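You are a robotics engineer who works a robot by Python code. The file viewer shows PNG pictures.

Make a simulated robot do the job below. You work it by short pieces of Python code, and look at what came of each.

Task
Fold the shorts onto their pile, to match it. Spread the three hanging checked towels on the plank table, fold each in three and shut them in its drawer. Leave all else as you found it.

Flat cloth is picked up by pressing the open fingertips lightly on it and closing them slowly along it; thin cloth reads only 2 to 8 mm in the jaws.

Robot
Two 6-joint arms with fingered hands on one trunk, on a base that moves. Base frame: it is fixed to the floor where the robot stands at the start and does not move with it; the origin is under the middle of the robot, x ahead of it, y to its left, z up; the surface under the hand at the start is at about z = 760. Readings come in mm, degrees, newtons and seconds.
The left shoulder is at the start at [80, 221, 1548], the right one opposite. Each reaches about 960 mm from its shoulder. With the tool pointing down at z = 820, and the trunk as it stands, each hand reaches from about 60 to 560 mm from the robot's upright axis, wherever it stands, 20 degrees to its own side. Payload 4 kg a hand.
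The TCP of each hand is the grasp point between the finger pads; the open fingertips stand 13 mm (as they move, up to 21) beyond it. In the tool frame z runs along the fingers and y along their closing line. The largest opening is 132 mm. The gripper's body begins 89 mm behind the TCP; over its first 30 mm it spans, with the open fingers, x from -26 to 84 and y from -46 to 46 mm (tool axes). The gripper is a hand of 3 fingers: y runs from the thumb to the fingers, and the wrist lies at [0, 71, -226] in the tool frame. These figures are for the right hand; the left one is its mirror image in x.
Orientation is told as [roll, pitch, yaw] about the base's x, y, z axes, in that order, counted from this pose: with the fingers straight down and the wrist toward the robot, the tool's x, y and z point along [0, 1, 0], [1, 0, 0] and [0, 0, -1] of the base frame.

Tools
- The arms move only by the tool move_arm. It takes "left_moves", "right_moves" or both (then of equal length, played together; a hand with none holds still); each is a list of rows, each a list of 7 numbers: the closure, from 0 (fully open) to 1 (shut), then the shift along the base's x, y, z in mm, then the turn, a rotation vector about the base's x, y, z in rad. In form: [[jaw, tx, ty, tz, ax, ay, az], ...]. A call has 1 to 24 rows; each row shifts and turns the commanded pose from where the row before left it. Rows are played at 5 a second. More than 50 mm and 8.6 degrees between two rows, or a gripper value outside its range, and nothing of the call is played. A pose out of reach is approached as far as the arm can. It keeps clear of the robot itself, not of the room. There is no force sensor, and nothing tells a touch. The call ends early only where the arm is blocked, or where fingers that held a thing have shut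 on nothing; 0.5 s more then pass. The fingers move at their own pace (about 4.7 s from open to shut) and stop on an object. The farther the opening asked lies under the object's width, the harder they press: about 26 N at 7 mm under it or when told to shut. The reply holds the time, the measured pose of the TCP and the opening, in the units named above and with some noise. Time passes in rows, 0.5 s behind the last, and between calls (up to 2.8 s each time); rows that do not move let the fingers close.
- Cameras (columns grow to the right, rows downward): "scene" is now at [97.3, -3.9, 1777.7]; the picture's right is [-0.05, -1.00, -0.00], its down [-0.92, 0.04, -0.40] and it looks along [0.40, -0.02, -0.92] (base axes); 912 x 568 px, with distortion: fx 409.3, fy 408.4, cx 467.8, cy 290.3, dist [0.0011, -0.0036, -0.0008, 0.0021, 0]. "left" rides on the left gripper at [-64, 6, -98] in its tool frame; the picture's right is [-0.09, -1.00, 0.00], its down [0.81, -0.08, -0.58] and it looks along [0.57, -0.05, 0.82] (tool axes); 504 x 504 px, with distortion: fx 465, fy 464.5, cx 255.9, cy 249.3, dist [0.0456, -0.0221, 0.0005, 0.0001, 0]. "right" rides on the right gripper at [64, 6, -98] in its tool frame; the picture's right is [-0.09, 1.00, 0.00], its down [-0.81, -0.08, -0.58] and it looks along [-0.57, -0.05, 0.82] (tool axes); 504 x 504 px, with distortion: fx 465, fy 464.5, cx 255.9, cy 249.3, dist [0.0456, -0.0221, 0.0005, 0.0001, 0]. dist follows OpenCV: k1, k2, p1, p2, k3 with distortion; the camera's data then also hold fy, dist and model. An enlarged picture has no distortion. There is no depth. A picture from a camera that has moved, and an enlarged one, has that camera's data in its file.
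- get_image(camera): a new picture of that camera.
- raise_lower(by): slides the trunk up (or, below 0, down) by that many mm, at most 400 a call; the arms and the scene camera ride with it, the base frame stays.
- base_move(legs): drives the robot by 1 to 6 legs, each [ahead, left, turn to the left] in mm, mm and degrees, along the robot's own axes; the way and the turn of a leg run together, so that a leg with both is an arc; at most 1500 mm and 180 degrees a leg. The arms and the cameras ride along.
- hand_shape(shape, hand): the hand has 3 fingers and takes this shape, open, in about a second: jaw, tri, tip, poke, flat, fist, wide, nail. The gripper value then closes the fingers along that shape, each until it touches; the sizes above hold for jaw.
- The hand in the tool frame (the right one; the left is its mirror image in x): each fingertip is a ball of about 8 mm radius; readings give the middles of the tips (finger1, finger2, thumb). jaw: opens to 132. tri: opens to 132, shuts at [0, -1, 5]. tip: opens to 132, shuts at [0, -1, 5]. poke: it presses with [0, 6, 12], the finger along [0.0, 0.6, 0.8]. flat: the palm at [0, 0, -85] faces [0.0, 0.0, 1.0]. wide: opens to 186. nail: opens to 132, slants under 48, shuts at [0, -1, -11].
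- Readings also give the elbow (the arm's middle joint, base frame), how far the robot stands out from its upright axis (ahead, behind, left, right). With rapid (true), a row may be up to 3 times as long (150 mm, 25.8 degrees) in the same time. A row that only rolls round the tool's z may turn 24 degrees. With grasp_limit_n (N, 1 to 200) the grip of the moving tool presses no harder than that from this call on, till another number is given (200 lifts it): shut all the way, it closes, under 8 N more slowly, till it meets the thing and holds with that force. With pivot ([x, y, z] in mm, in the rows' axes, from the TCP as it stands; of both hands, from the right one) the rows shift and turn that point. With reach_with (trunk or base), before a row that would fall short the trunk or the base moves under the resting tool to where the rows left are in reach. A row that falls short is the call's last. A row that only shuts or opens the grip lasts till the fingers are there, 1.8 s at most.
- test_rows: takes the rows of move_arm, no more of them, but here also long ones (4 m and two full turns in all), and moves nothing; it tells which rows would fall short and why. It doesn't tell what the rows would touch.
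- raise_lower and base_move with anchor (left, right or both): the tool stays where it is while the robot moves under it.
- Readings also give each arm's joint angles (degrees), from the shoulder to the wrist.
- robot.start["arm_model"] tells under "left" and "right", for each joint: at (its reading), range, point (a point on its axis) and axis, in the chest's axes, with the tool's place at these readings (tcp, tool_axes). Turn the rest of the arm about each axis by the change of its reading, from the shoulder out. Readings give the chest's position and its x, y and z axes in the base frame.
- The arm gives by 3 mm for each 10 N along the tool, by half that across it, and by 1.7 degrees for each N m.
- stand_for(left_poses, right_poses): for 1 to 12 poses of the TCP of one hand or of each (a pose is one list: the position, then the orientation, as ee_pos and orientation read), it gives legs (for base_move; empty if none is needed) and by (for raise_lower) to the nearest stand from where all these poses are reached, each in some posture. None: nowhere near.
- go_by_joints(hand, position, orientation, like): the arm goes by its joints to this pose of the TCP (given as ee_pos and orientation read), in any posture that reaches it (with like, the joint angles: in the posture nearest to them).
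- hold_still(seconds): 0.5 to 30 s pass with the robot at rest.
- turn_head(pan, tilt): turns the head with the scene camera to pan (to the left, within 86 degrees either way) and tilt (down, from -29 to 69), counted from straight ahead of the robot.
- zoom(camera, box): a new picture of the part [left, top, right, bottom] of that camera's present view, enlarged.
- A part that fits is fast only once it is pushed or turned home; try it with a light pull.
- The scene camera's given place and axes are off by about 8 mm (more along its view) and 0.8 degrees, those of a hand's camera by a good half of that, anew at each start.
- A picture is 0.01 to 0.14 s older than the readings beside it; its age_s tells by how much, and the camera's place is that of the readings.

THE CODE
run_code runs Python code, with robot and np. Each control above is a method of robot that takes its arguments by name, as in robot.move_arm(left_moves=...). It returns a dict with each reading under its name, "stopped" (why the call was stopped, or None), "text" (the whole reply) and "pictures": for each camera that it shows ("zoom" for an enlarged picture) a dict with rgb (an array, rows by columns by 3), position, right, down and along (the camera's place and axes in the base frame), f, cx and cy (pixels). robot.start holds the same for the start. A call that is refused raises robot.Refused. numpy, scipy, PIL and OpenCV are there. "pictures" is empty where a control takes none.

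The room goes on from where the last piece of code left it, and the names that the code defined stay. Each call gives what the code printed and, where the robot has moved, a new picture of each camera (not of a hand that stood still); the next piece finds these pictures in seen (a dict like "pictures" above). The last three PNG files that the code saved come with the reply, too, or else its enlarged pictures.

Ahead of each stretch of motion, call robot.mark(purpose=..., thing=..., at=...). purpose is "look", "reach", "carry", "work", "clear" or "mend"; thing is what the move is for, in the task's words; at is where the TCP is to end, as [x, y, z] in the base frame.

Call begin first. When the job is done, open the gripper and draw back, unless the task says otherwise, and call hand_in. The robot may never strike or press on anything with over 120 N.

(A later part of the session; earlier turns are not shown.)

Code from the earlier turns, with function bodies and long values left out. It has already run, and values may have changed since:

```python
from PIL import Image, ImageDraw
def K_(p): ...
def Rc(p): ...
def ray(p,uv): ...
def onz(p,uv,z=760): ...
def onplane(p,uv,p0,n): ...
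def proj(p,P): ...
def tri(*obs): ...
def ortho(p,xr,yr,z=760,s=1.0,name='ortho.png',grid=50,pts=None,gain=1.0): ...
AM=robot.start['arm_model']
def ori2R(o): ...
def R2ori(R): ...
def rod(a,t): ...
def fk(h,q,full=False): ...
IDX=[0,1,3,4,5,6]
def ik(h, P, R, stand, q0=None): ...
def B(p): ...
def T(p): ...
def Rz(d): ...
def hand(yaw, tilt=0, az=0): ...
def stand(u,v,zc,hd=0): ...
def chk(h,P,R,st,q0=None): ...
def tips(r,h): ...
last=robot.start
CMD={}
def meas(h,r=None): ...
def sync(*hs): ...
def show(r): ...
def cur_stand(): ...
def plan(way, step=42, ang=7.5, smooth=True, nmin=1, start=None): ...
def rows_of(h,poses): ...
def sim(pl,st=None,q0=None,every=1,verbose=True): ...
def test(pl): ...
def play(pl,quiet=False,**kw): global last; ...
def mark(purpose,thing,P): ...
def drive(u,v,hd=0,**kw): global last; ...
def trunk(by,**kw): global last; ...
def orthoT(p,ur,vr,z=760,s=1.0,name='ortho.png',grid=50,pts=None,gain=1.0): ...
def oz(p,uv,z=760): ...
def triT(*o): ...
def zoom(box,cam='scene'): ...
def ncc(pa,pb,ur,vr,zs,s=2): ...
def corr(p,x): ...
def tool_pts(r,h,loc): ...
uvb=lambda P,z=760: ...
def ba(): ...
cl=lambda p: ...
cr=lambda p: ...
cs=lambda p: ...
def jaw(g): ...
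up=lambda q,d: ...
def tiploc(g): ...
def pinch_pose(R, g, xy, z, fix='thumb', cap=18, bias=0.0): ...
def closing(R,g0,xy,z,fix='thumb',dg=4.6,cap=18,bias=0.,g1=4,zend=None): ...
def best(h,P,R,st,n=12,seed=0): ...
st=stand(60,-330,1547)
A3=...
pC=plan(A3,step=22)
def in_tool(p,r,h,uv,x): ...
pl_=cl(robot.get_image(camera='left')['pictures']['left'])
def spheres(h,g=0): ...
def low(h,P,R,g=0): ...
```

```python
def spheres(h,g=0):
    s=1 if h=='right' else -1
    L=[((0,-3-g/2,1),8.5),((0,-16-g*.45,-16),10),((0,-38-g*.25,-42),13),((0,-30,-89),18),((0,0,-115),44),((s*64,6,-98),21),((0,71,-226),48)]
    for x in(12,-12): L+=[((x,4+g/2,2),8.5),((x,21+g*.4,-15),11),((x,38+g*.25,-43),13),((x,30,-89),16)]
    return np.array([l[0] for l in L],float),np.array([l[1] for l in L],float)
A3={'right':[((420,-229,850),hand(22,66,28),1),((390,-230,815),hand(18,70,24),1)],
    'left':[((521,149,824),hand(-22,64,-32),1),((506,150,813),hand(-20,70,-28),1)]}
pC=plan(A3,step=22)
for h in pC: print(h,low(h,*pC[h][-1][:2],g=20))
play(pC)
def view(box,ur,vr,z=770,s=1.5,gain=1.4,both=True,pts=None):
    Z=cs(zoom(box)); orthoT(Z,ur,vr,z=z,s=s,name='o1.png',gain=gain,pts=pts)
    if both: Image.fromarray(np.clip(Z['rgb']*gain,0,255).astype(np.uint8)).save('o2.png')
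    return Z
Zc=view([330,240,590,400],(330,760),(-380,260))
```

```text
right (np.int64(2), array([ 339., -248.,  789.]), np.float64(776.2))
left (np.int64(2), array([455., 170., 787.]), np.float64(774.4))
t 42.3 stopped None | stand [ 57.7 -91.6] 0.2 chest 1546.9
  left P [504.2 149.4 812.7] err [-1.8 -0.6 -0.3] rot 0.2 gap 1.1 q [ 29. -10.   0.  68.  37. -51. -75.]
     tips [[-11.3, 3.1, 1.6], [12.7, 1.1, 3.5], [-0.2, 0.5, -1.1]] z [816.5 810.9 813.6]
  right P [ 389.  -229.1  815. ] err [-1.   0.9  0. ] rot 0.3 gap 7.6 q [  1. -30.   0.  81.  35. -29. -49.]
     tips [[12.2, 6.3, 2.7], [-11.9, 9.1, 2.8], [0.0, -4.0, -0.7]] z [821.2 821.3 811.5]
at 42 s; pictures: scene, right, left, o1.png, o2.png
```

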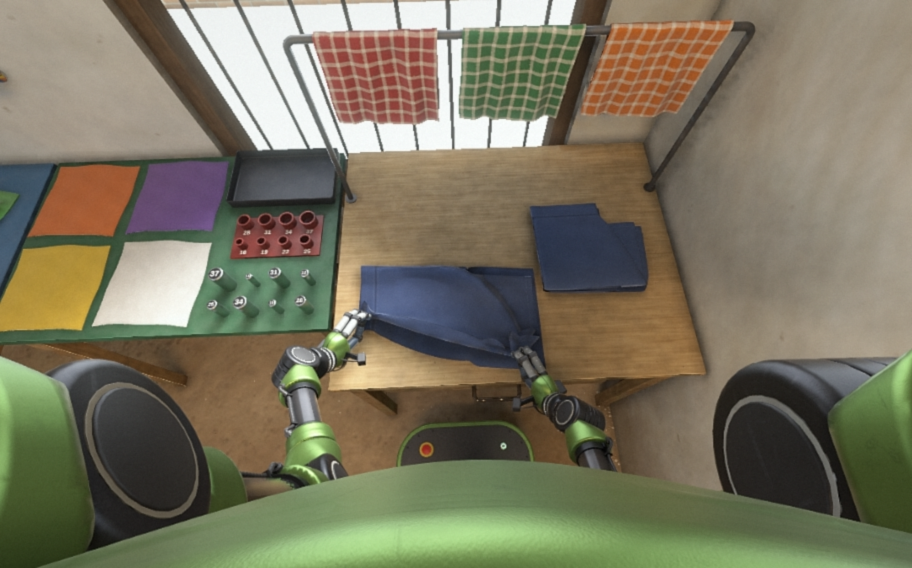

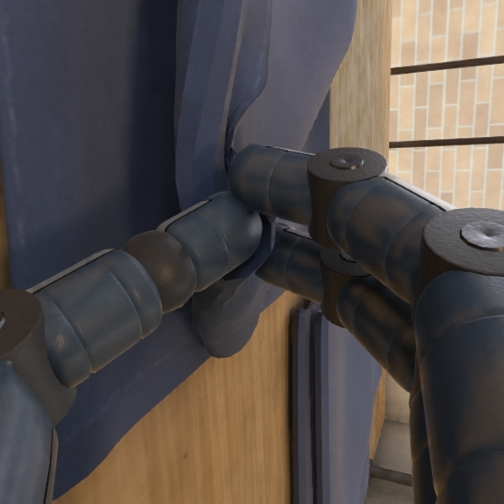

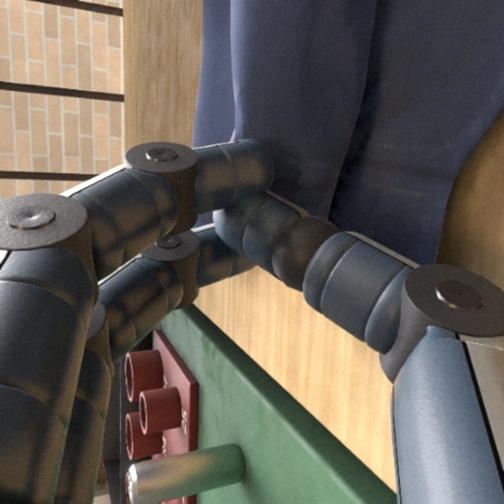

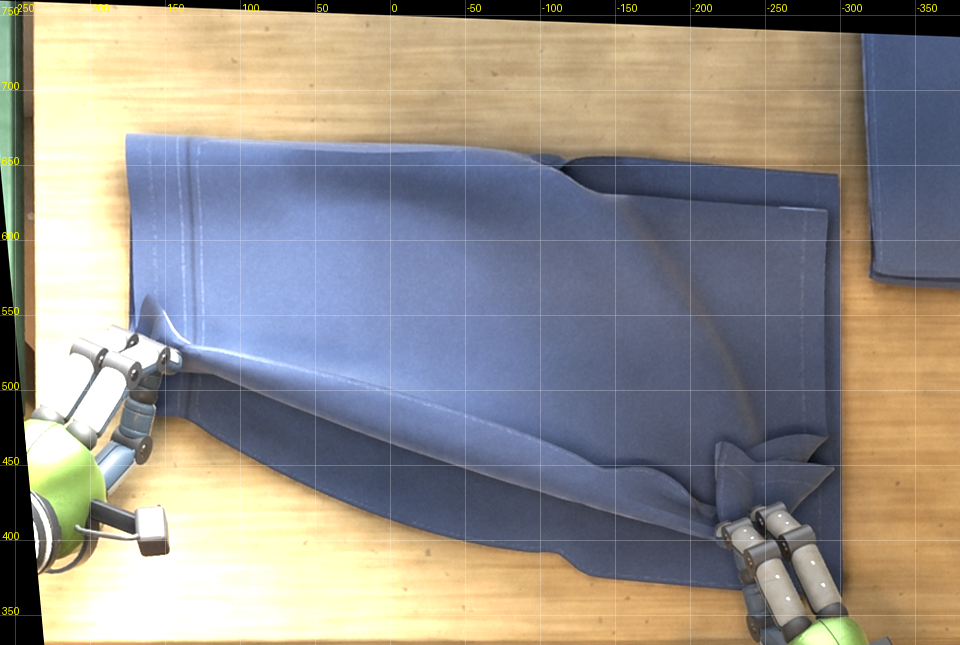

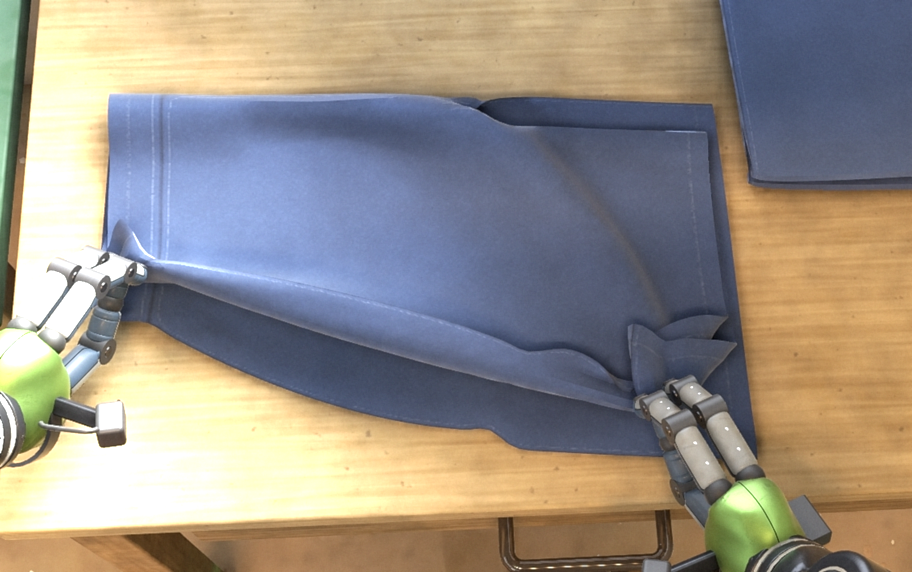

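```python
play(plan({'right':[((416,-234,828),hand(18,72,24),1)],'left':[((524,151,818),hand(-20,72,-28),1)]},step=14))
Zc=view([330,240,590,400],(330,760),(-380,260),both=False)
```

```text
t 43.5 stopped None | stand [ 57.7 -91.6] 0.2 chest 1546.9
  left P [522.8 150.8 818.6] err [-1.2 -0.2  0.6] rot 0.1 gap 0.8 q [ 28.  -8.   0.  66.  40. -50. -76.]
     tips [[-11.3, 3.1, 1.6], [12.7, 1.1, 3.5], [0.1, 1.1, -2.2]] z [822.5 816.9 820.3]
  right P [ 415.  -234.3  828.4] err [-1.  -0.3  0.4] rot 0.1 gap 7.6 q [  4. -29.   0.  82.  37. -32. -53.]
     tips [[12.2, 6.3, 2.7], [-11.9, 9.1, 2.8], [0.0, -4.0, -0.7]] z [834.7 835.  824.8]
at 44 s; pictures: scene, right, left, o1.png
```

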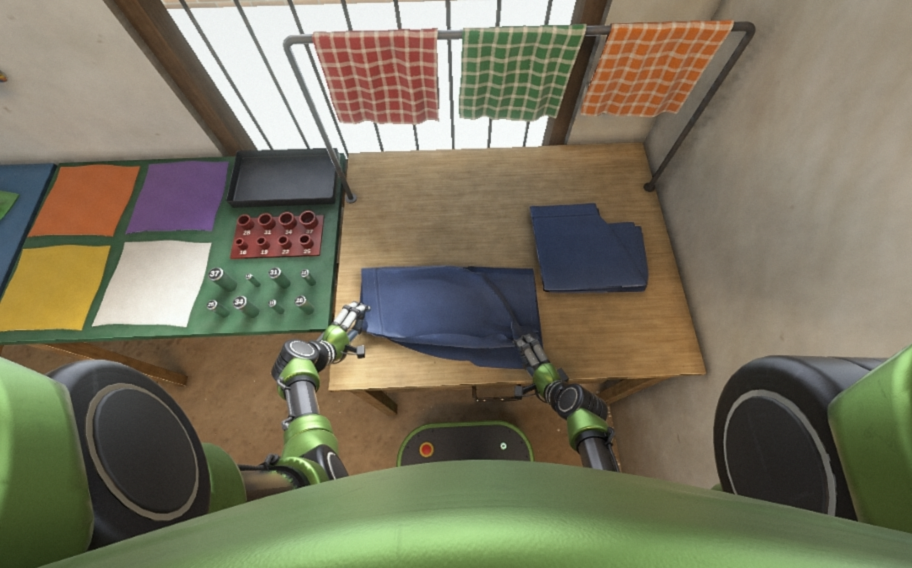

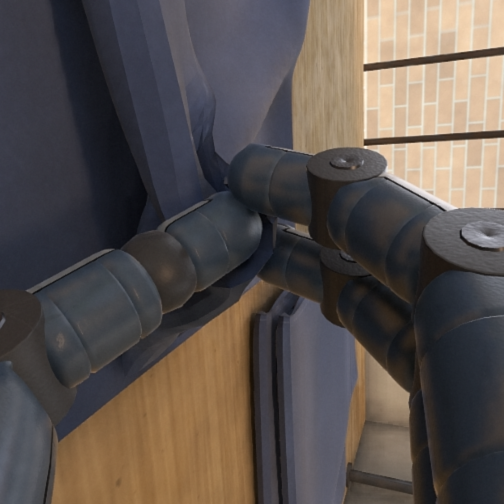

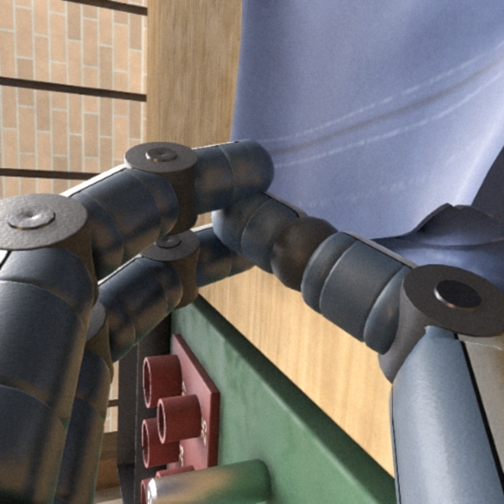

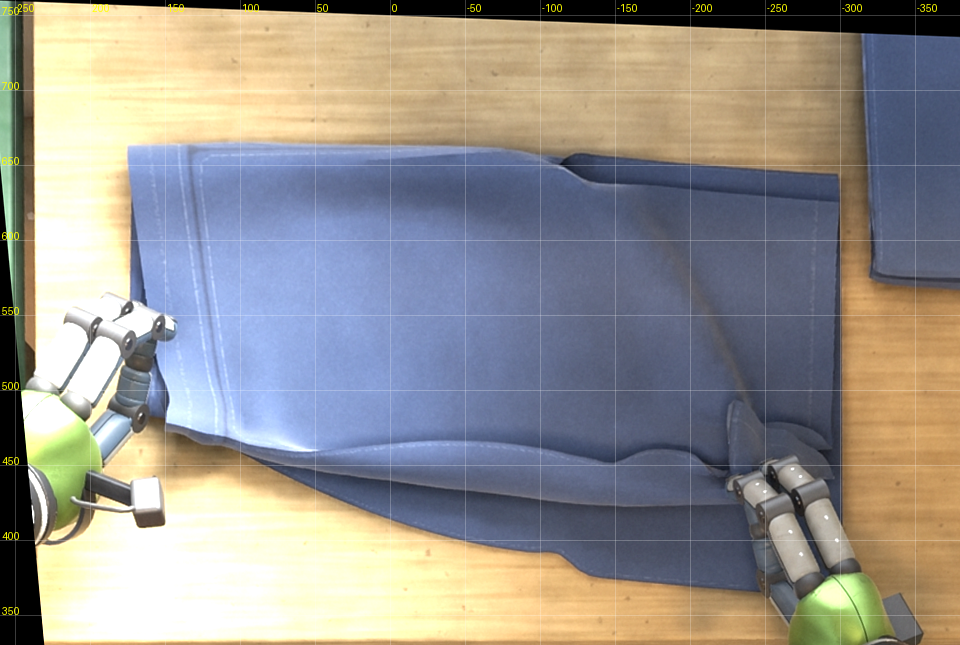

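```python
mark('clear','shorts',(345,-275,850))
e=CMD['right']; l=CMD['left']
pl={'right':[(e[0]+[-4*i,-1.5*i,0],e[1],jaw(7*i)) for i in(1,2,3,4,5)]}
pl['right']+=plan({'right':[((345,-275,850),hand(10,62,15),jaw(50))]},step=22,start={'right':pl['right'][-1]})['right']
pl['left']=plan({'left':[((540,175,860),hand(5,50,-20),jaw(50))]},nmin=len(pl['right']))['left']
print(len(pl['left']),len(pl['right'])); test(pl)
play(pl)
Zc=view([330,240,590,400],(330,760),(-380,260),both=False)
```

```text
8 8
right hand would fall short: row 8 (row 8: the arm would meet the robot's body; short by 7.0 mm and 1.0 degrees; no clear posture reaches the last pose from here; it does with the base 100.0 mm ahead and 0.0 to the left; it does with the tool turned by [-5.0, 14.0, 1.0] degrees about the base axes; with reach_with the robot looks for a place from which the rows are in reach)
left fingertips at the last pose, as now bent (base frame): [[519.0, 227.0, 865.0], [517.0, 249.0, 856.0], [514.0, 238.0, 862.0]]
right fingertips at the last pose, as now bent (base frame): [[376.0, -220.0, 855.0], [385.0, -242.0, 855.0], [373.0, -233.0, 846.0]]
t 45.8 stopped None | stand [ 57.7 -91.6] 0.2 chest 1546.9
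  left P [538.9 175.2 860.4] err [-1.1  0.2  0.4] rot 0.2 gap 49.0 q [ 22.  -8.   0.  84.  21. -79. -29.]
     tips [[-11.7, 33.0, 5.3], [12.1, 33.1, 5.4], [0.3, -33.3, 4.3]] z [883.8 876.1 834.4]
  right P [ 349.3 -271.5  848. ] err [ 4.3  3.5 -2. ] rot 1.3 gap 48.1 q [ 14. -40.   0.  96.  22. -40. -41.]
     tips [[11.9, 32.3, 4.7], [-12.7, 31.3, 5.6], [0.7, -33.7, 4.7]] z [875.4 872.2 816. ]
at 46 s; pictures: scene, right, left, o1.png
```

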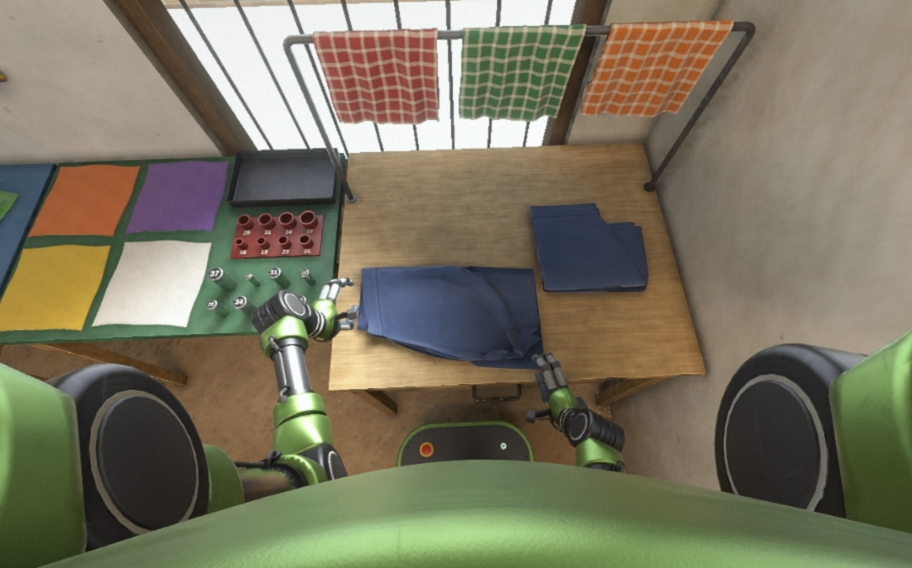

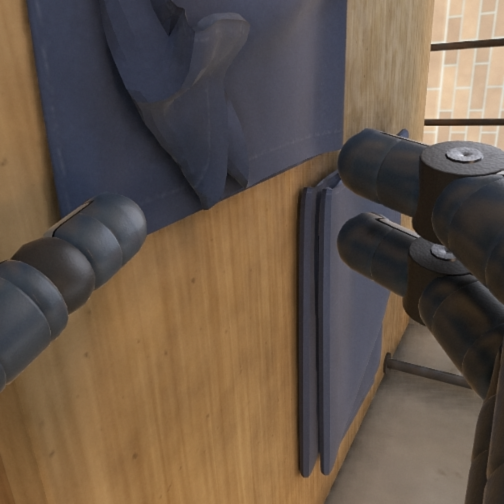

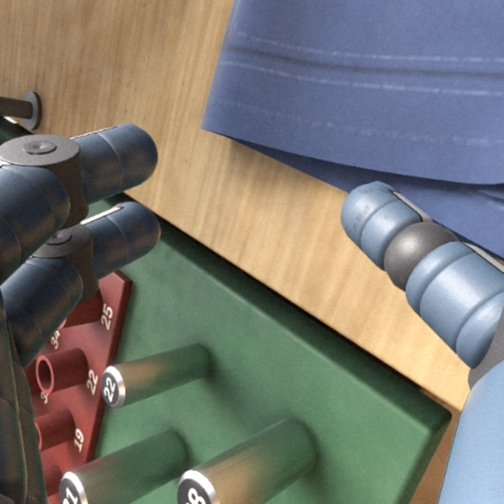

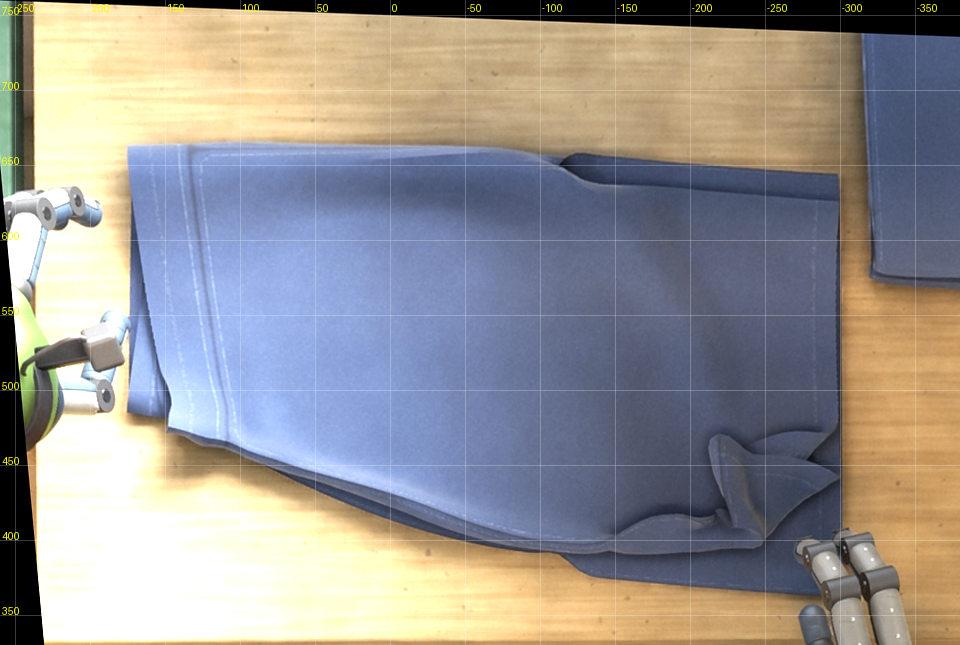

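```python
sync()
def bright(im,name,g=1.8): Image.fromarray(np.clip(im.astype(float)*g,0,255).astype(np.uint8)).save(name)
Zp=cs(zoom([510,190,680,305]))
a=orthoT(Zp,(540,870),(-650,-280),z=792,s=2.4,name='o1.png',gain=1.5)
bright(zoom([465,305,560,380])['rgb'],'o2.png')
bright(zoom([20,0,300,280],'right')['rgb'],'o3.png')
pr_=cr(seen['right'])
```

```text
at 46 s; pictures: o1.png, o2.png, o3.png
```

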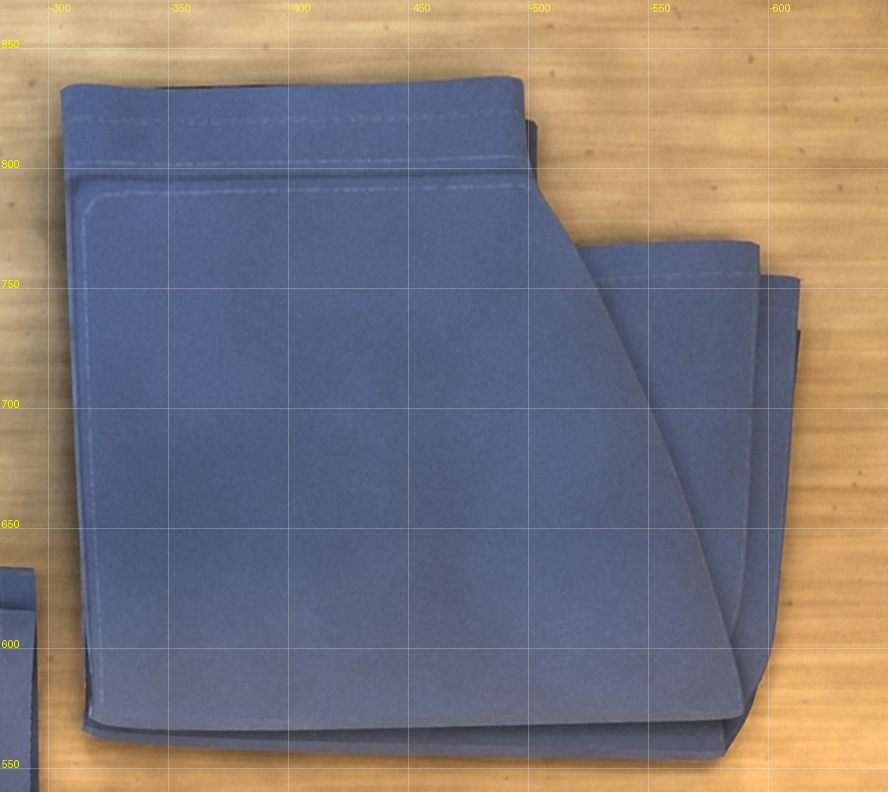

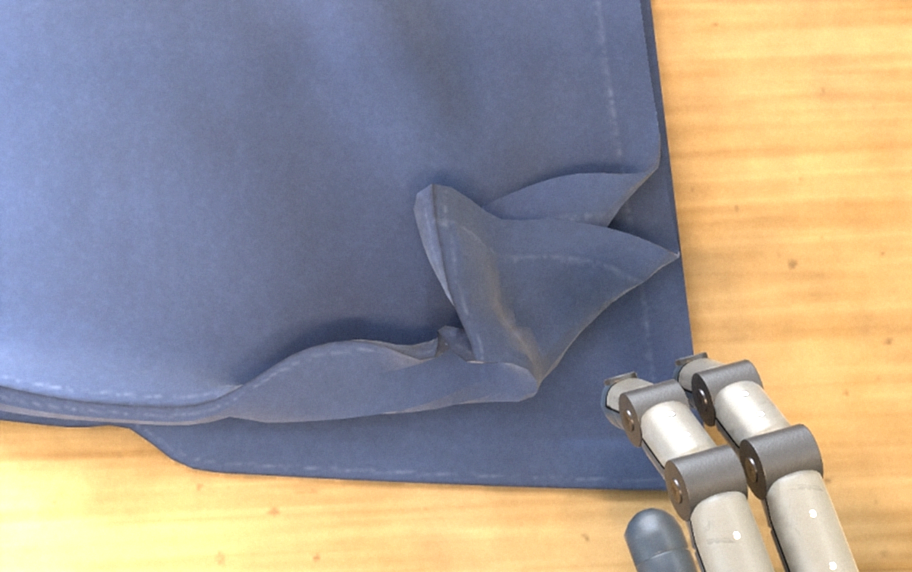

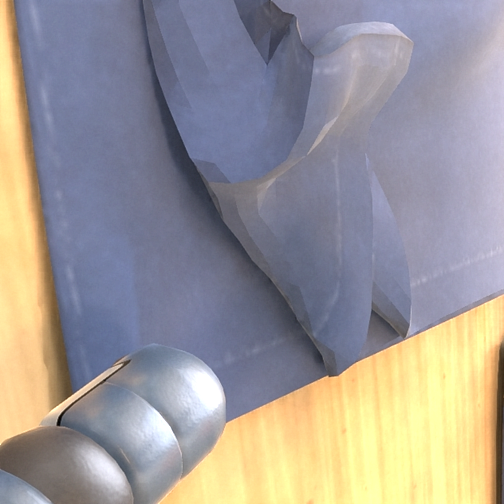

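```python
Zs=cs(zoom([465,305,560,380])); Zr=cr(zoom([20,0,300,280],'right'))
print('tip',triT((Zs,(430,187)),(Zr,(408,48))))
print('flap1',triT((Zs,(679,255)),(Zr,(333,375))))
print('flap2',triT((Zs,(657,167)),(Zr,(408,335))))
print('knee',triT((Zs,(537,385)),(Zr,(205,180))))
print('kink',triT((Zs,(445,328)),(Zr,(290,14))))
print('low corner',oz(Zr,(75,395),765), 'tip2',triT((Zs,(415,205)),(Zr,(380,22))))
Zw=cs(zoom([345,255,440,360])); bright(Zw['rgb'],'o1.png',1.4)
bright(zoom([200,40,504,344],'left')['rgb'],'o2.png',1.1)
```

```text
tip (array([ 464.6, -216.4,  786.7]), [0.2, 0.2])
flap1 (array([ 442.7, -301. ,  769.2]), [0.3, 0.3])
flap2 (array([ 471.3, -295.2,  778. ]), [0.3, 0.3])
knee (array([ 399.2, -246.4,  771.3]), [1.7, 1.7])
kink (array([ 414.9, -214.8,  787.4]), [2.5, 2.5])
low corner [ 359.9 -283.2  765. ] tip2 (array([ 459.9, -210.8,  781.6]), [0.5, 0.5])
at 46 s; pictures: o1.png, o2.png
```

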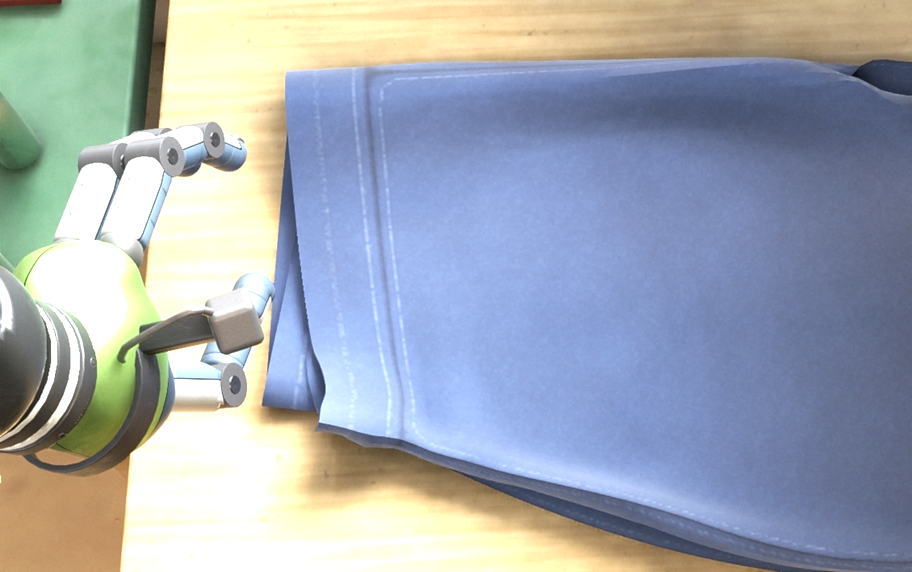

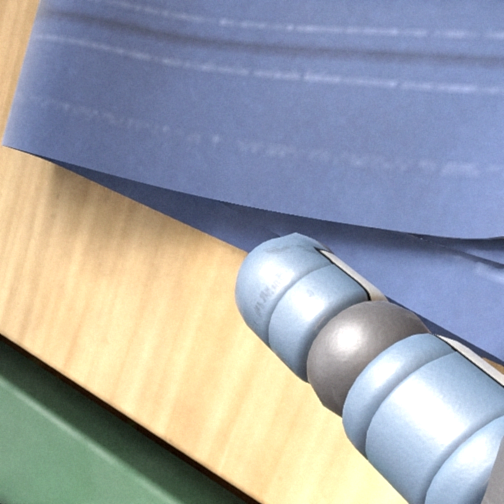

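```python
RC=hand(40,0); thC=(441,-237)
a=pinch_pose(RC,40,thC,773.5)
pl=plan({'right':[((430,-238,838),hand(32,22,30),jaw(42)),up(a,18),a]},step=30)
sim(pl,every=3); test(pl)
```

```text
right 0 [ 363. -267.  848.] q [  3. -38.  99.  11. -48. -25.] e 0 jump 16 elb [ -63. -302. 1227.] wr [ 220. -316. 1031.]
right 3 [ 402. -251.  844.] q [ -9. -25. 100.  -1. -78. -16.] e 0 jump 10 elb [  10. -331. 1192.] wr [ 326. -282. 1066.]
right 6 [ 439. -233.  834.] q [ -15.   -9.   88.   -8. -101.  -18.] e 0 jump 6 elb [ 117. -317. 1171.] wr [ 434. -229. 1071.]
right 9 [ 463. -218.  786.] q [ -20.   10.   57.  -13. -103.  -19.] e 0 jump 10 elb [ 229. -277. 1184.] wr [ 510. -175. 1013.]
every row is in reach
right fingertips at the last pose, as now bent (base frame): [[500.0, -130.0, 781.0], [517.0, -147.0, 780.0], [463.0, -187.0, 781.0]]
at 46 s; pictures: scene
```

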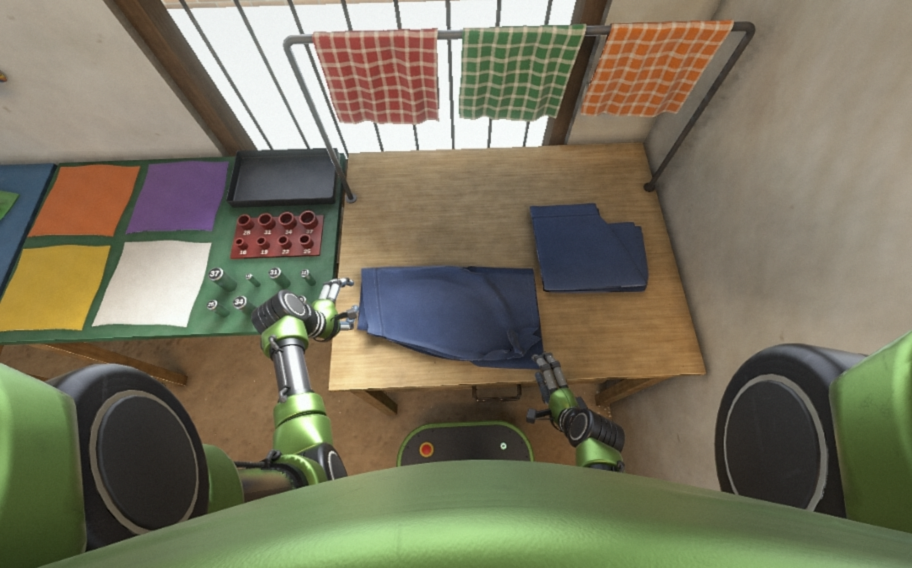

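```python
mark('mend','shorts',a[0])
play(pl)
```

```text
t 48.3 stopped None | stand [ 57.7 -91.6] 0.2 chest 1546.9
  left P [539.  175.3 860.1] err [ 0.   0.1 -0.3] rot 0.0 gap 49.0 q [ 22.  -8.   0.  84.  21. -79. -29.]
     tips [[-11.7, 33.0, 5.3], [12.1, 33.1, 5.4], [0.3, -33.3, 4.3]] z [883.5 875.8 834.1]
  right P [ 463.6 -218.3  786.1] err [0.4 0.1 0.1] rot 0.1 gap 40.5 q [ -20.   10.    0.   57.  -13. -103.  -19.]
     tips [[12.1, 28.1, 4.4], [-11.6, 28.2, 4.7], [-0.1, -28.2, 4.3]] z [782.3 782.  781.2]
at 48 s; pictures: scene, right
```

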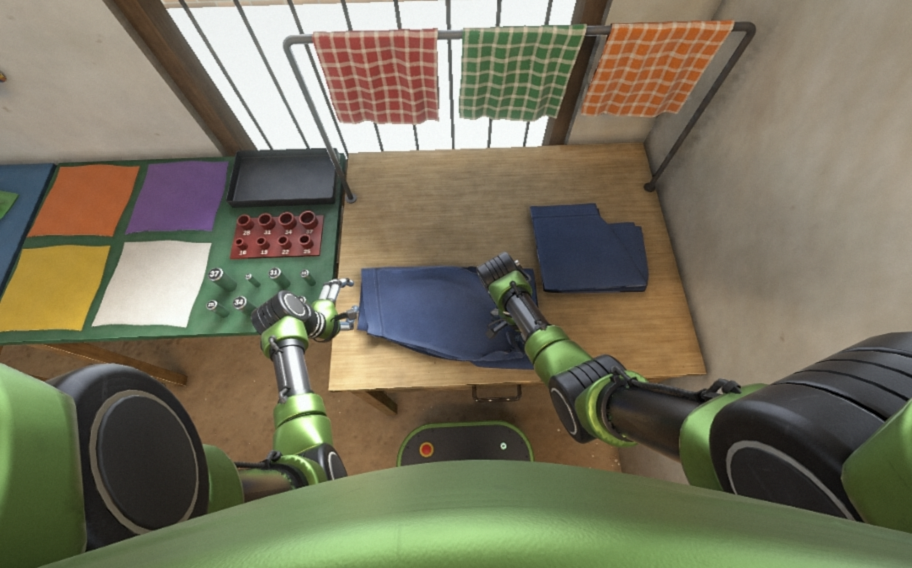

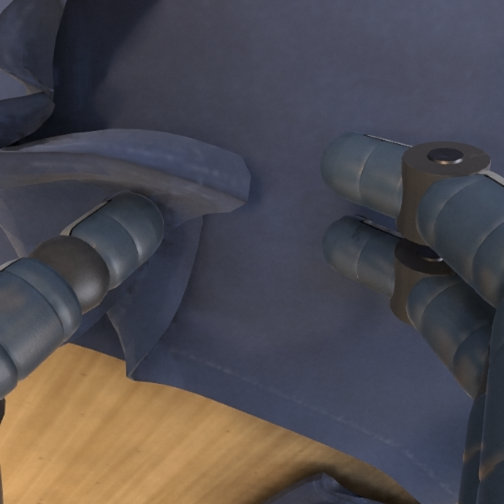

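```python
play({'right':closing(RC,40,(440,-235),772)})
V5=robot.get_image(camera='right')['pictures']['right']; Image.fromarray(V5['rgb']).save('o1.png')
mark('mend','shorts',(420,-252,815))
play(plan({'right':[((420,-250,815),hand(40,14,40),1)]},step=16))
```

```text
t 51.0 stopped None | stand [ 57.7 -91.6] 0.2 chest 1546.9
  left P [539.2 174.7 860.1] err [ 0.3 -0.4 -0.3] rot 0.0 gap 49.0 q [ 22.  -8.   0.  84.  21. -79. -29.]
     tips [[-11.7, 33.0, 5.3], [12.1, 33.1, 5.4], [0.3, -33.3, 4.3]] z [883.5 875.8 834.1]
  right P [ 448.6 -228.5  784.6] err [ 0.4 -0.4  0.1] rot 0.2 gap 1.7 q [ -18.    5.    0.   64.  -13. -102.  -21.]
     tips [[11.9, 2.5, 2.0], [-12.1, 2.8, 2.0], [-0.5, 0.2, -0.7]] z [782.8 782.8 785.3]
t 52.3 stopped None | stand [ 57.7 -91.6] 0.2 chest 1546.9
  left P [539.7 174.7 860. ] err [ 0.7 -0.5 -0.4] rot 0.0 gap 49.0 q [ 22.  -8.   0.  84.  21. -79. -29.]
     tips [[-11.7, 33.0, 5.3], [12.1, 33.1, 5.4], [0.3, -33.3, 4.3]] z [883.4 875.7 834. ]
  right P [ 420.5 -250.2  814.7] err [ 0.5 -0.2 -0.3] rot 0.2 gap 1.3 q [-13.  -9.   0.  85. -12. -99. -26.]
     tips [[11.7, 4.0, 2.8], [-11.7, 4.1, 3.0], [0.8, -1.0, -0.4]] z [813.  812.8 814.8]
at 52 s; pictures: scene, right, o1.png
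```

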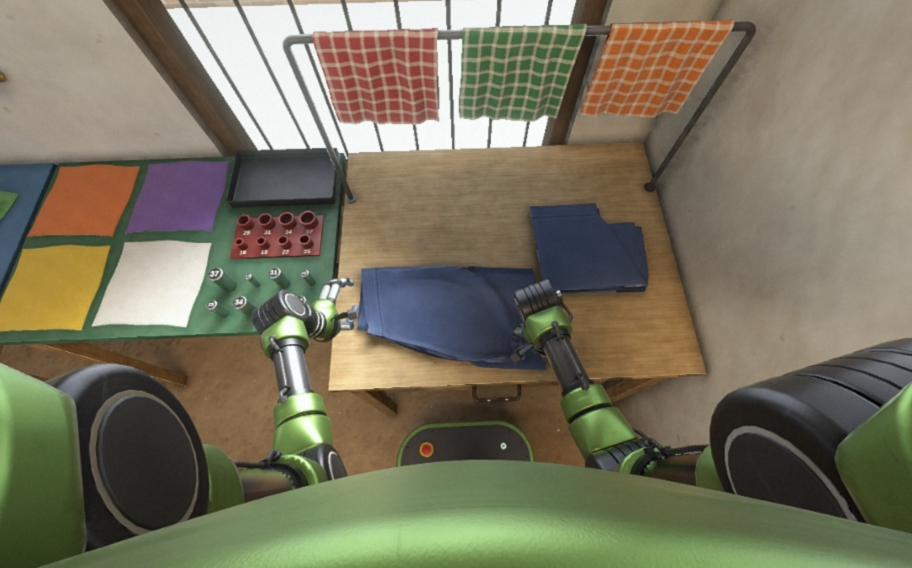

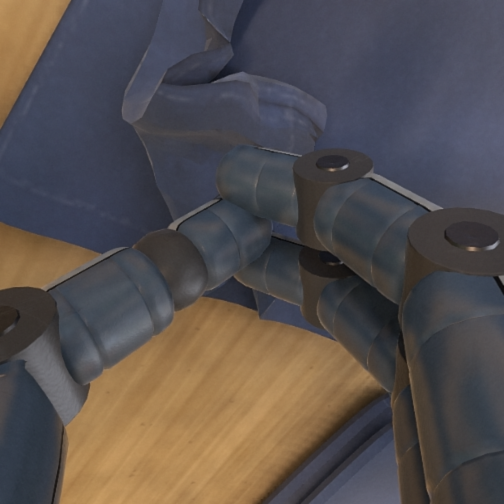

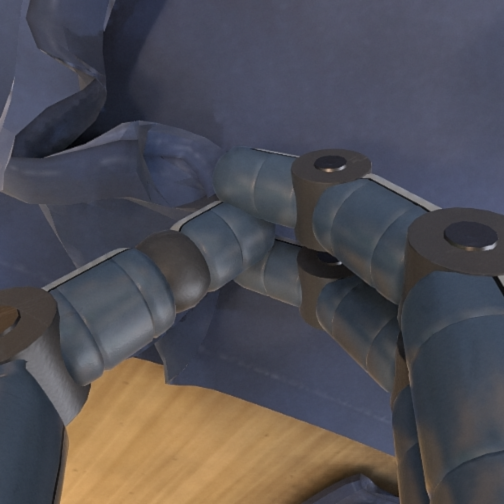

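```python
Pa=cr(V5); Pb=cr(seen['right'])
print('knee',triT((Pa,(3,188)),(Pb,(127,118))),'kink',triT((Pa,(97,82)),(Pb,(228,48))))
Zr2=cr(zoom([90,0,390,300],'right')); bright(Zr2['rgb'],'o1.png',1.7)
for z in(780,787): print(z,'tip',oz(Pb,(325,112),z),'ridge',oz(Pb,(245,75),z),oz(Pb,(160,90),z))
orthoT(Pb,(340,520),(-330,-150),z=782,s=4,name='o2.png',gain=1.6,grid=20)
```

```text
knee (array([ 392.6, -253.5,  777.5]), [3.6, 3.6]) kink (array([ 403.9, -219.5,  778.5]), [0.4, 0.4])
780 tip [ 439.7 -218.8  780. ] ridge [ 411.7 -223.   780. ] [ 393.4 -239.   780. ]
787 tip [ 436.  -218.5  787. ] ridge [ 409.5 -222.5  787. ] [ 392.1 -237.7  787. ]
at 52 s; pictures: o1.png, o2.png
```

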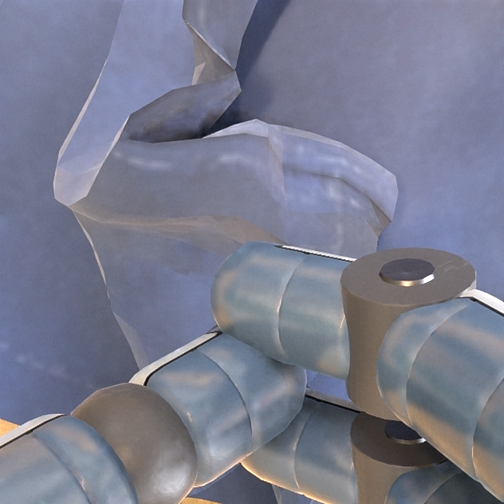

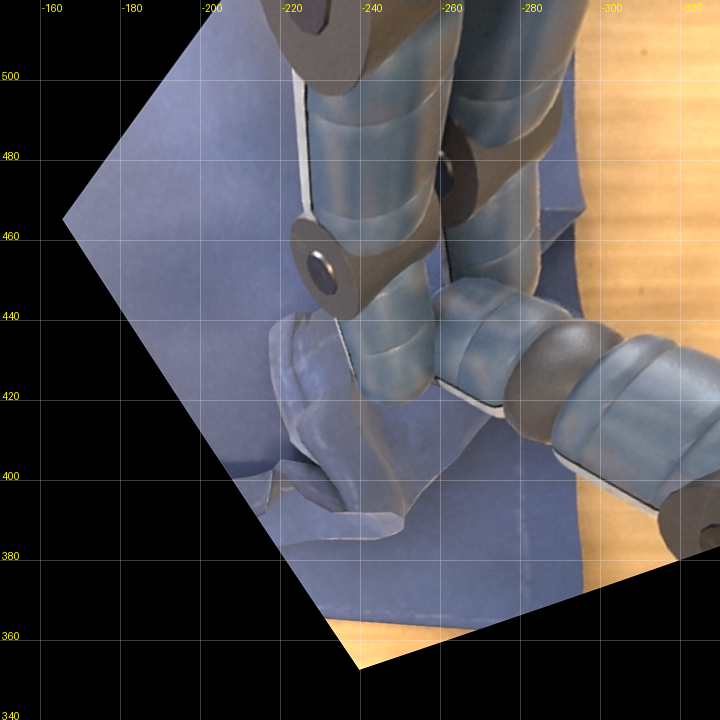

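```python
RC=hand(80,0); mC=(424,-230)
a=pinch_pose(RC,46,mC,771,fix='mid')
pl=plan({'right':[up(a,24)]},nmin=9)
pl['right']=[(p,r,jaw(min(46,6.5*(i+1)))) for i,(p,r,j) in enumerate(pl['right'])]
pl['right']+=plan({'right':[a]},step=9,start={'right':pl['right'][-1]})['right']
sim(pl,every=20); test(pl)
mark('mend','shorts',a[0])
play(pl)
```

```text
right 0 [ 420. -248.  814.] q [ -15.   -8.   84.  -13. -100.  -29.] e 0 jump 2 elb [ 119. -316. 1171.] wr [ 430. -231. 1050.]
right 11 [ 424. -230.  784.] q [-26.  -2.  70. -30. -93. -49.] e 0 jump 2 elb [ 160. -299. 1172.] wr [ 432. -164. 1011.]
every row is in reach
right fingertips at the last pose, as now bent (base frame): [[437.0, -174.0, 780.0], [461.0, -175.0, 780.0], [449.0, -179.0, 783.0]]
t 55.2 stopped None | stand [ 57.7 -91.6] 0.2 chest 1546.9
  left P [539.2 174.7 860.1] err [ 0.3 -0.4 -0.3] rot 0.0 gap 49.0 q [ 22.  -8.   0.  84.  21. -79. -29.]
     tips [[-11.7, 33.0, 5.3], [12.1, 33.1, 5.4], [0.3, -33.3, 4.3]] z [883.5 875.8 834.1]
  right P [ 424.4 -229.8  784.2] err [ 0.3 -0.3  0.7] rot 0.2 gap 45.4 q [-26.  -2.   0.  70. -30. -94. -49.]
     tips [[12.1, 31.8, 4.8], [-12.4, 31.3, 4.6], [0.0, -31.7, 3.9]] z [780.2 780.3 779.6]
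at 55 s; pictures: scene, right
```

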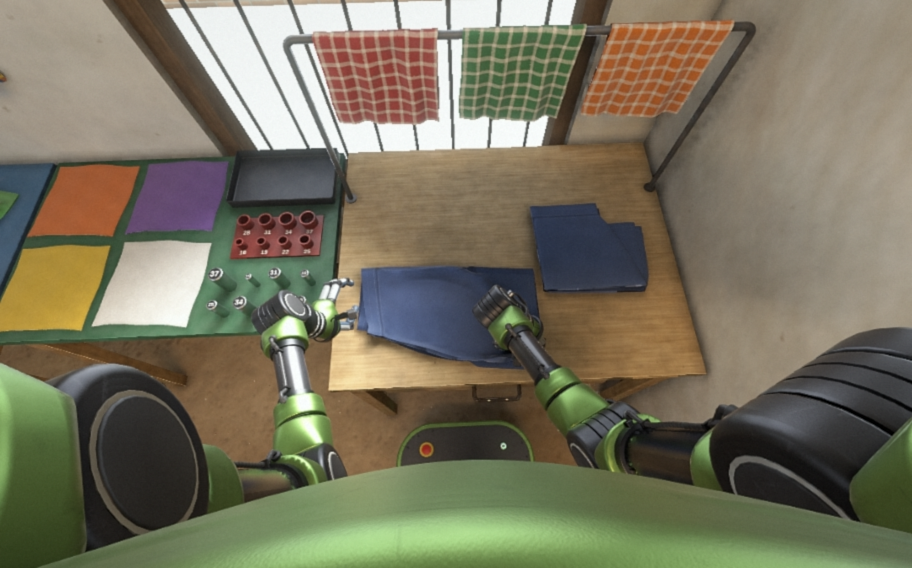

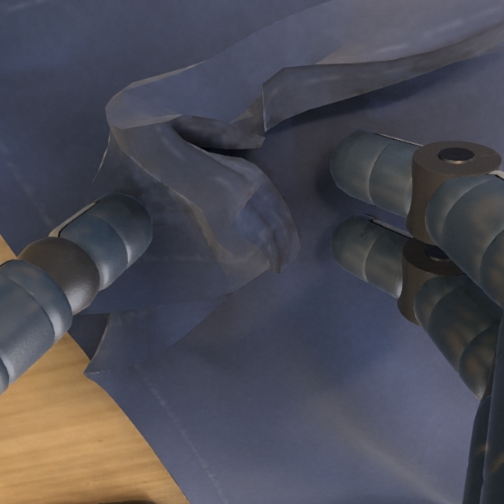

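```python
play({'right':closing(RC,46,(426,-229),770.5,fix='mid')})
V5=robot.get_image(camera='right')['pictures']['right']; Image.fromarray(V5['rgb']).save('o1.png')
if last['right_finger_gap']>2.5:
    play(plan({'right':[((400,-255,808),hand(62,14,45),1)]},step=16))
```

```text
t 57.9 stopped None | stand [ 57.7 -91.6] 0.2 chest 1546.9
  left P [539.2 174.7 860.1] err [ 0.3 -0.4 -0.3] rot 0.0 gap 49.0 q [ 22.  -8.   0.  84.  21. -79. -29.]
     tips [[-11.7, 33.0, 5.3], [12.1, 33.1, 5.4], [0.3, -33.3, 4.3]] z [883.5 875.8 834.1]
  right P [ 426.3 -229.3  783.2] err [ 0.2 -0.6  0.2] rot 0.3 gap 13.1 q [-24.  -2.   0.  71. -29. -92. -50.]
     tips [[11.8, 10.2, 3.2], [-11.4, 10.5, 2.8], [-0.1, -6.1, -0.3]] z [780.7 781.  783.1]
t 59.9 stopped None | stand [ 57.7 -91.6] 0.2 chest 1546.9
  left P [539.3 174.6 860.1] err [ 0.3 -0.5 -0.3] rot 0.0 gap 49.0 q [ 22.  -8.   0.  84.  21. -79. -29.]
     tips [[-11.7, 33.0, 5.3], [12.1, 33.1, 5.4], [0.3, -33.3, 4.3]] z [883.5 875.8 834.1]
  right P [ 400.5 -256.   807.4] err [ 0.5 -1.  -0.6] rot 0.3 gap 12.5 q [-17. -14.   0.  88. -21. -91. -41.]
     tips [[11.8, 10.2, 3.2], [-12.3, 9.2, 3.5], [-0.1, -6.1, -0.3]] z [805.9 807.  806.3]
at 60 s; pictures: scene, right, o1.png
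```

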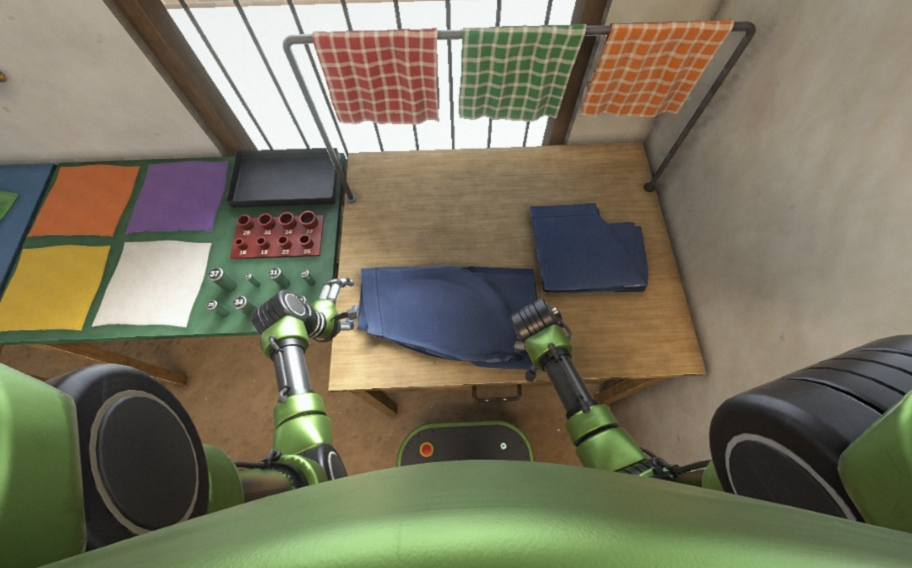

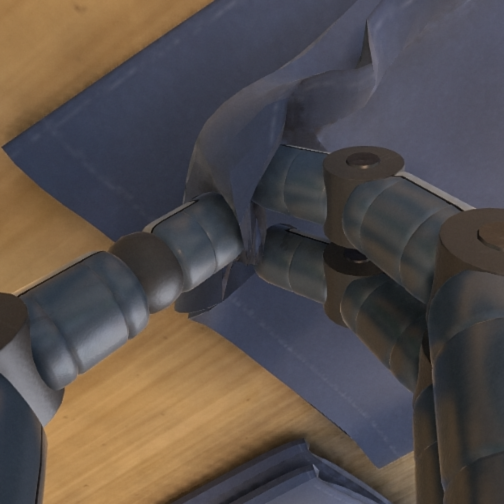

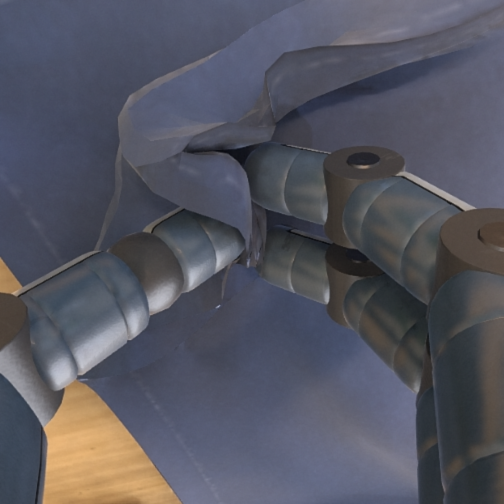

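```python
pl=plan({'right':[((362,-287,797),hand(35,36,35),1)]},step=16); sim(pl,every=20); test(pl)
mark('mend','shorts',(362,-287,797))
play(pl)
Zc=view([330,240,590,400],(310,760),(-380,260),both=False)
```

```text
right 0 [ 392. -261.  806.] q [-14. -17.  90. -17. -87. -38.] e 0 jump 3 elb [  67. -329. 1177.] wr [ 374. -253. 1042.]
right 4 [ 362. -287.  797.] q [  6. -27.  92.  -3. -69. -40.] e 0 jump 6 elb [   2. -297. 1195.] wr [ 297. -329. 1021.]
every row is in reach
right fingertips at the last pose, as now bent (base frame): [[393.0, -227.0, 800.0], [409.0, -246.0, 800.0], [390.0, -247.0, 793.0]]
t 61.4 stopped None | stand [ 57.7 -91.6] 0.2 chest 1546.9
  left P [538.8 174.8 860.4] err [-0.1 -0.4  0. ] rot 0.0 gap 49.0 q [ 22.  -8.   0.  84.  21. -79. -29.]
     tips [[-11.7, 33.0, 5.3], [12.1, 33.1, 5.4], [0.3, -33.3, 4.3]] z [883.8 876.1 834.4]
  right P [ 361.7 -287.9  797.3] err [-0.3 -0.9  0.3] rot 0.2 gap 12.2 q [  7. -26.   0.  93.  -3. -69. -41.]
     tips [[11.8, 10.2, 3.2], [-12.3, 9.2, 3.5], [-0.1, -6.1, -0.3]] z [800.7 799.9 794. ]
at 61 s; pictures: scene, right, o1.png
```

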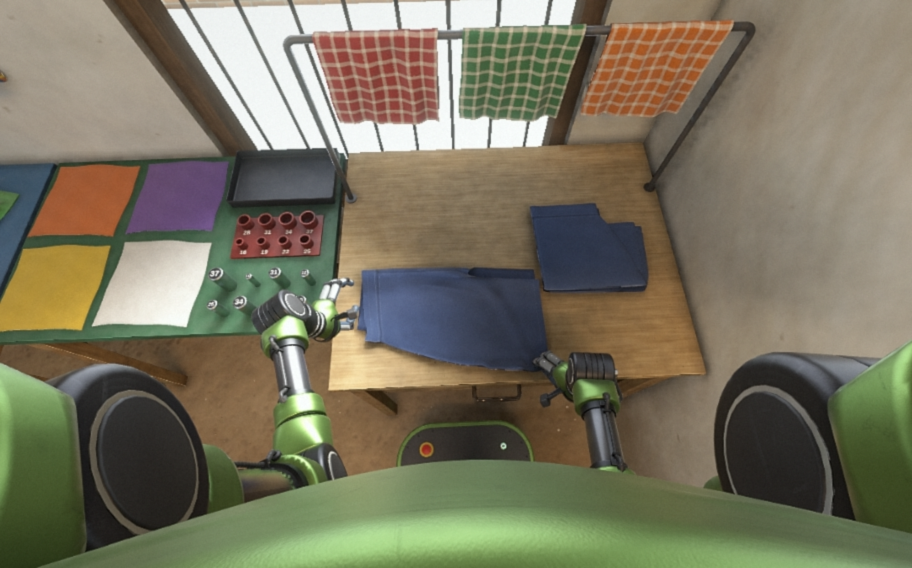

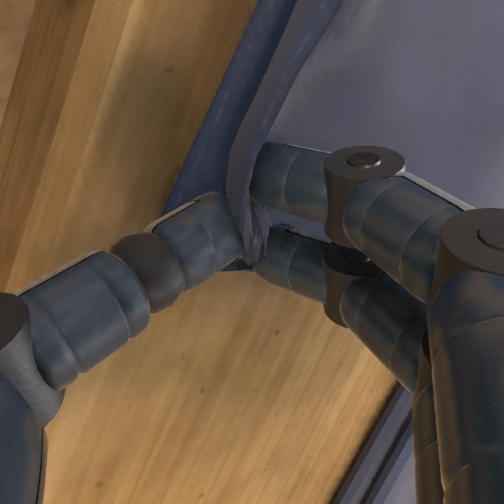

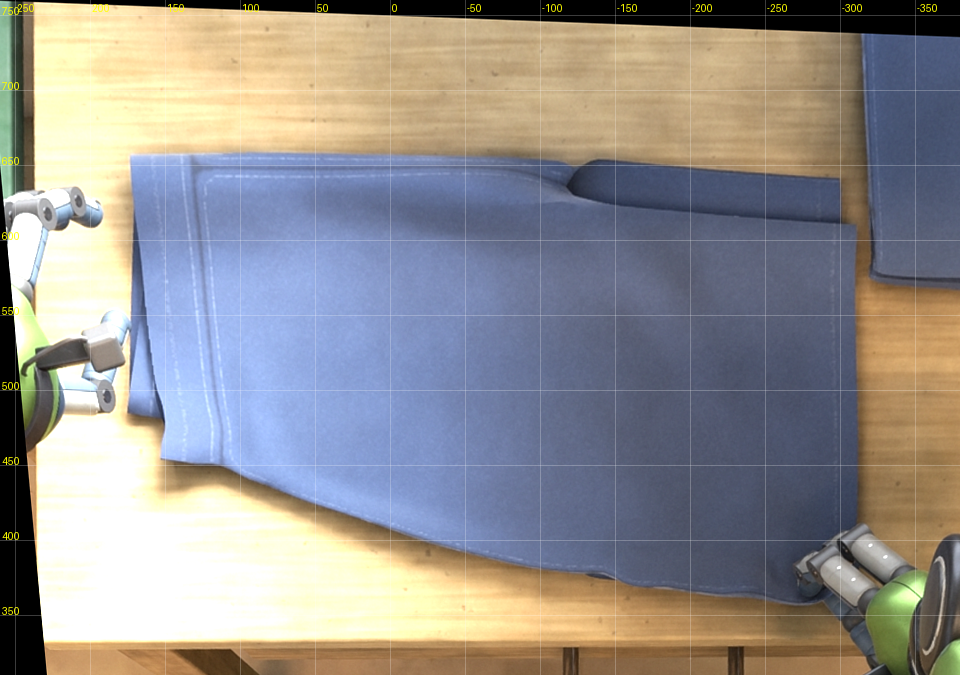

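```python
mark('clear','shorts',(350,-300,840))
e=CMD['right']
pl={'right':[(e[0]+[-3*i,-2.5*i,1.0*i],e[1],jaw(12+6.5*i)) for i in(1,2,3,4,5)]}
pl['right']+=plan({'right':[((352,-305,845),hand(25,30,30),jaw(50))]},step=16,start={'right':pl['right'][-1]})['right']
test(pl); play(pl)
Zc=view([330,240,590,400],(310,760),(-380,260),both=False)
```

```text
every row is in reach
right fingertips at the last pose, as now bent (base frame): [[388.0, -246.0, 848.0], [401.0, -267.0, 846.0], [381.0, -265.0, 841.0]]
t 63.5 stopped None | stand [ 57.7 -91.6] 0.2 chest 1546.9
  left P [539.  174.6 860.3] err [ 0.  -0.6 -0.1] rot 0.0 gap 49.0 q [ 22.  -8.   0.  84.  21. -79. -29.]
     tips [[-11.7, 33.0, 5.3], [12.1, 33.1, 5.4], [0.3, -33.3, 4.3]] z [883.7 876.  834.3]
  right P [ 352.  -306.1  844.7] err [ 0.  -1.1 -0.3] rot 0.1 gap 49.6 q [  9. -29.   0. 104.  -4. -85. -34.]
     tips [[12.2, 33.6, 5.4], [-13.3, 33.1, 4.9], [0.6, -33.8, 4.5]] z [857.3 856.4 824. ]
at 64 s; pictures: scene, right, o1.png
```

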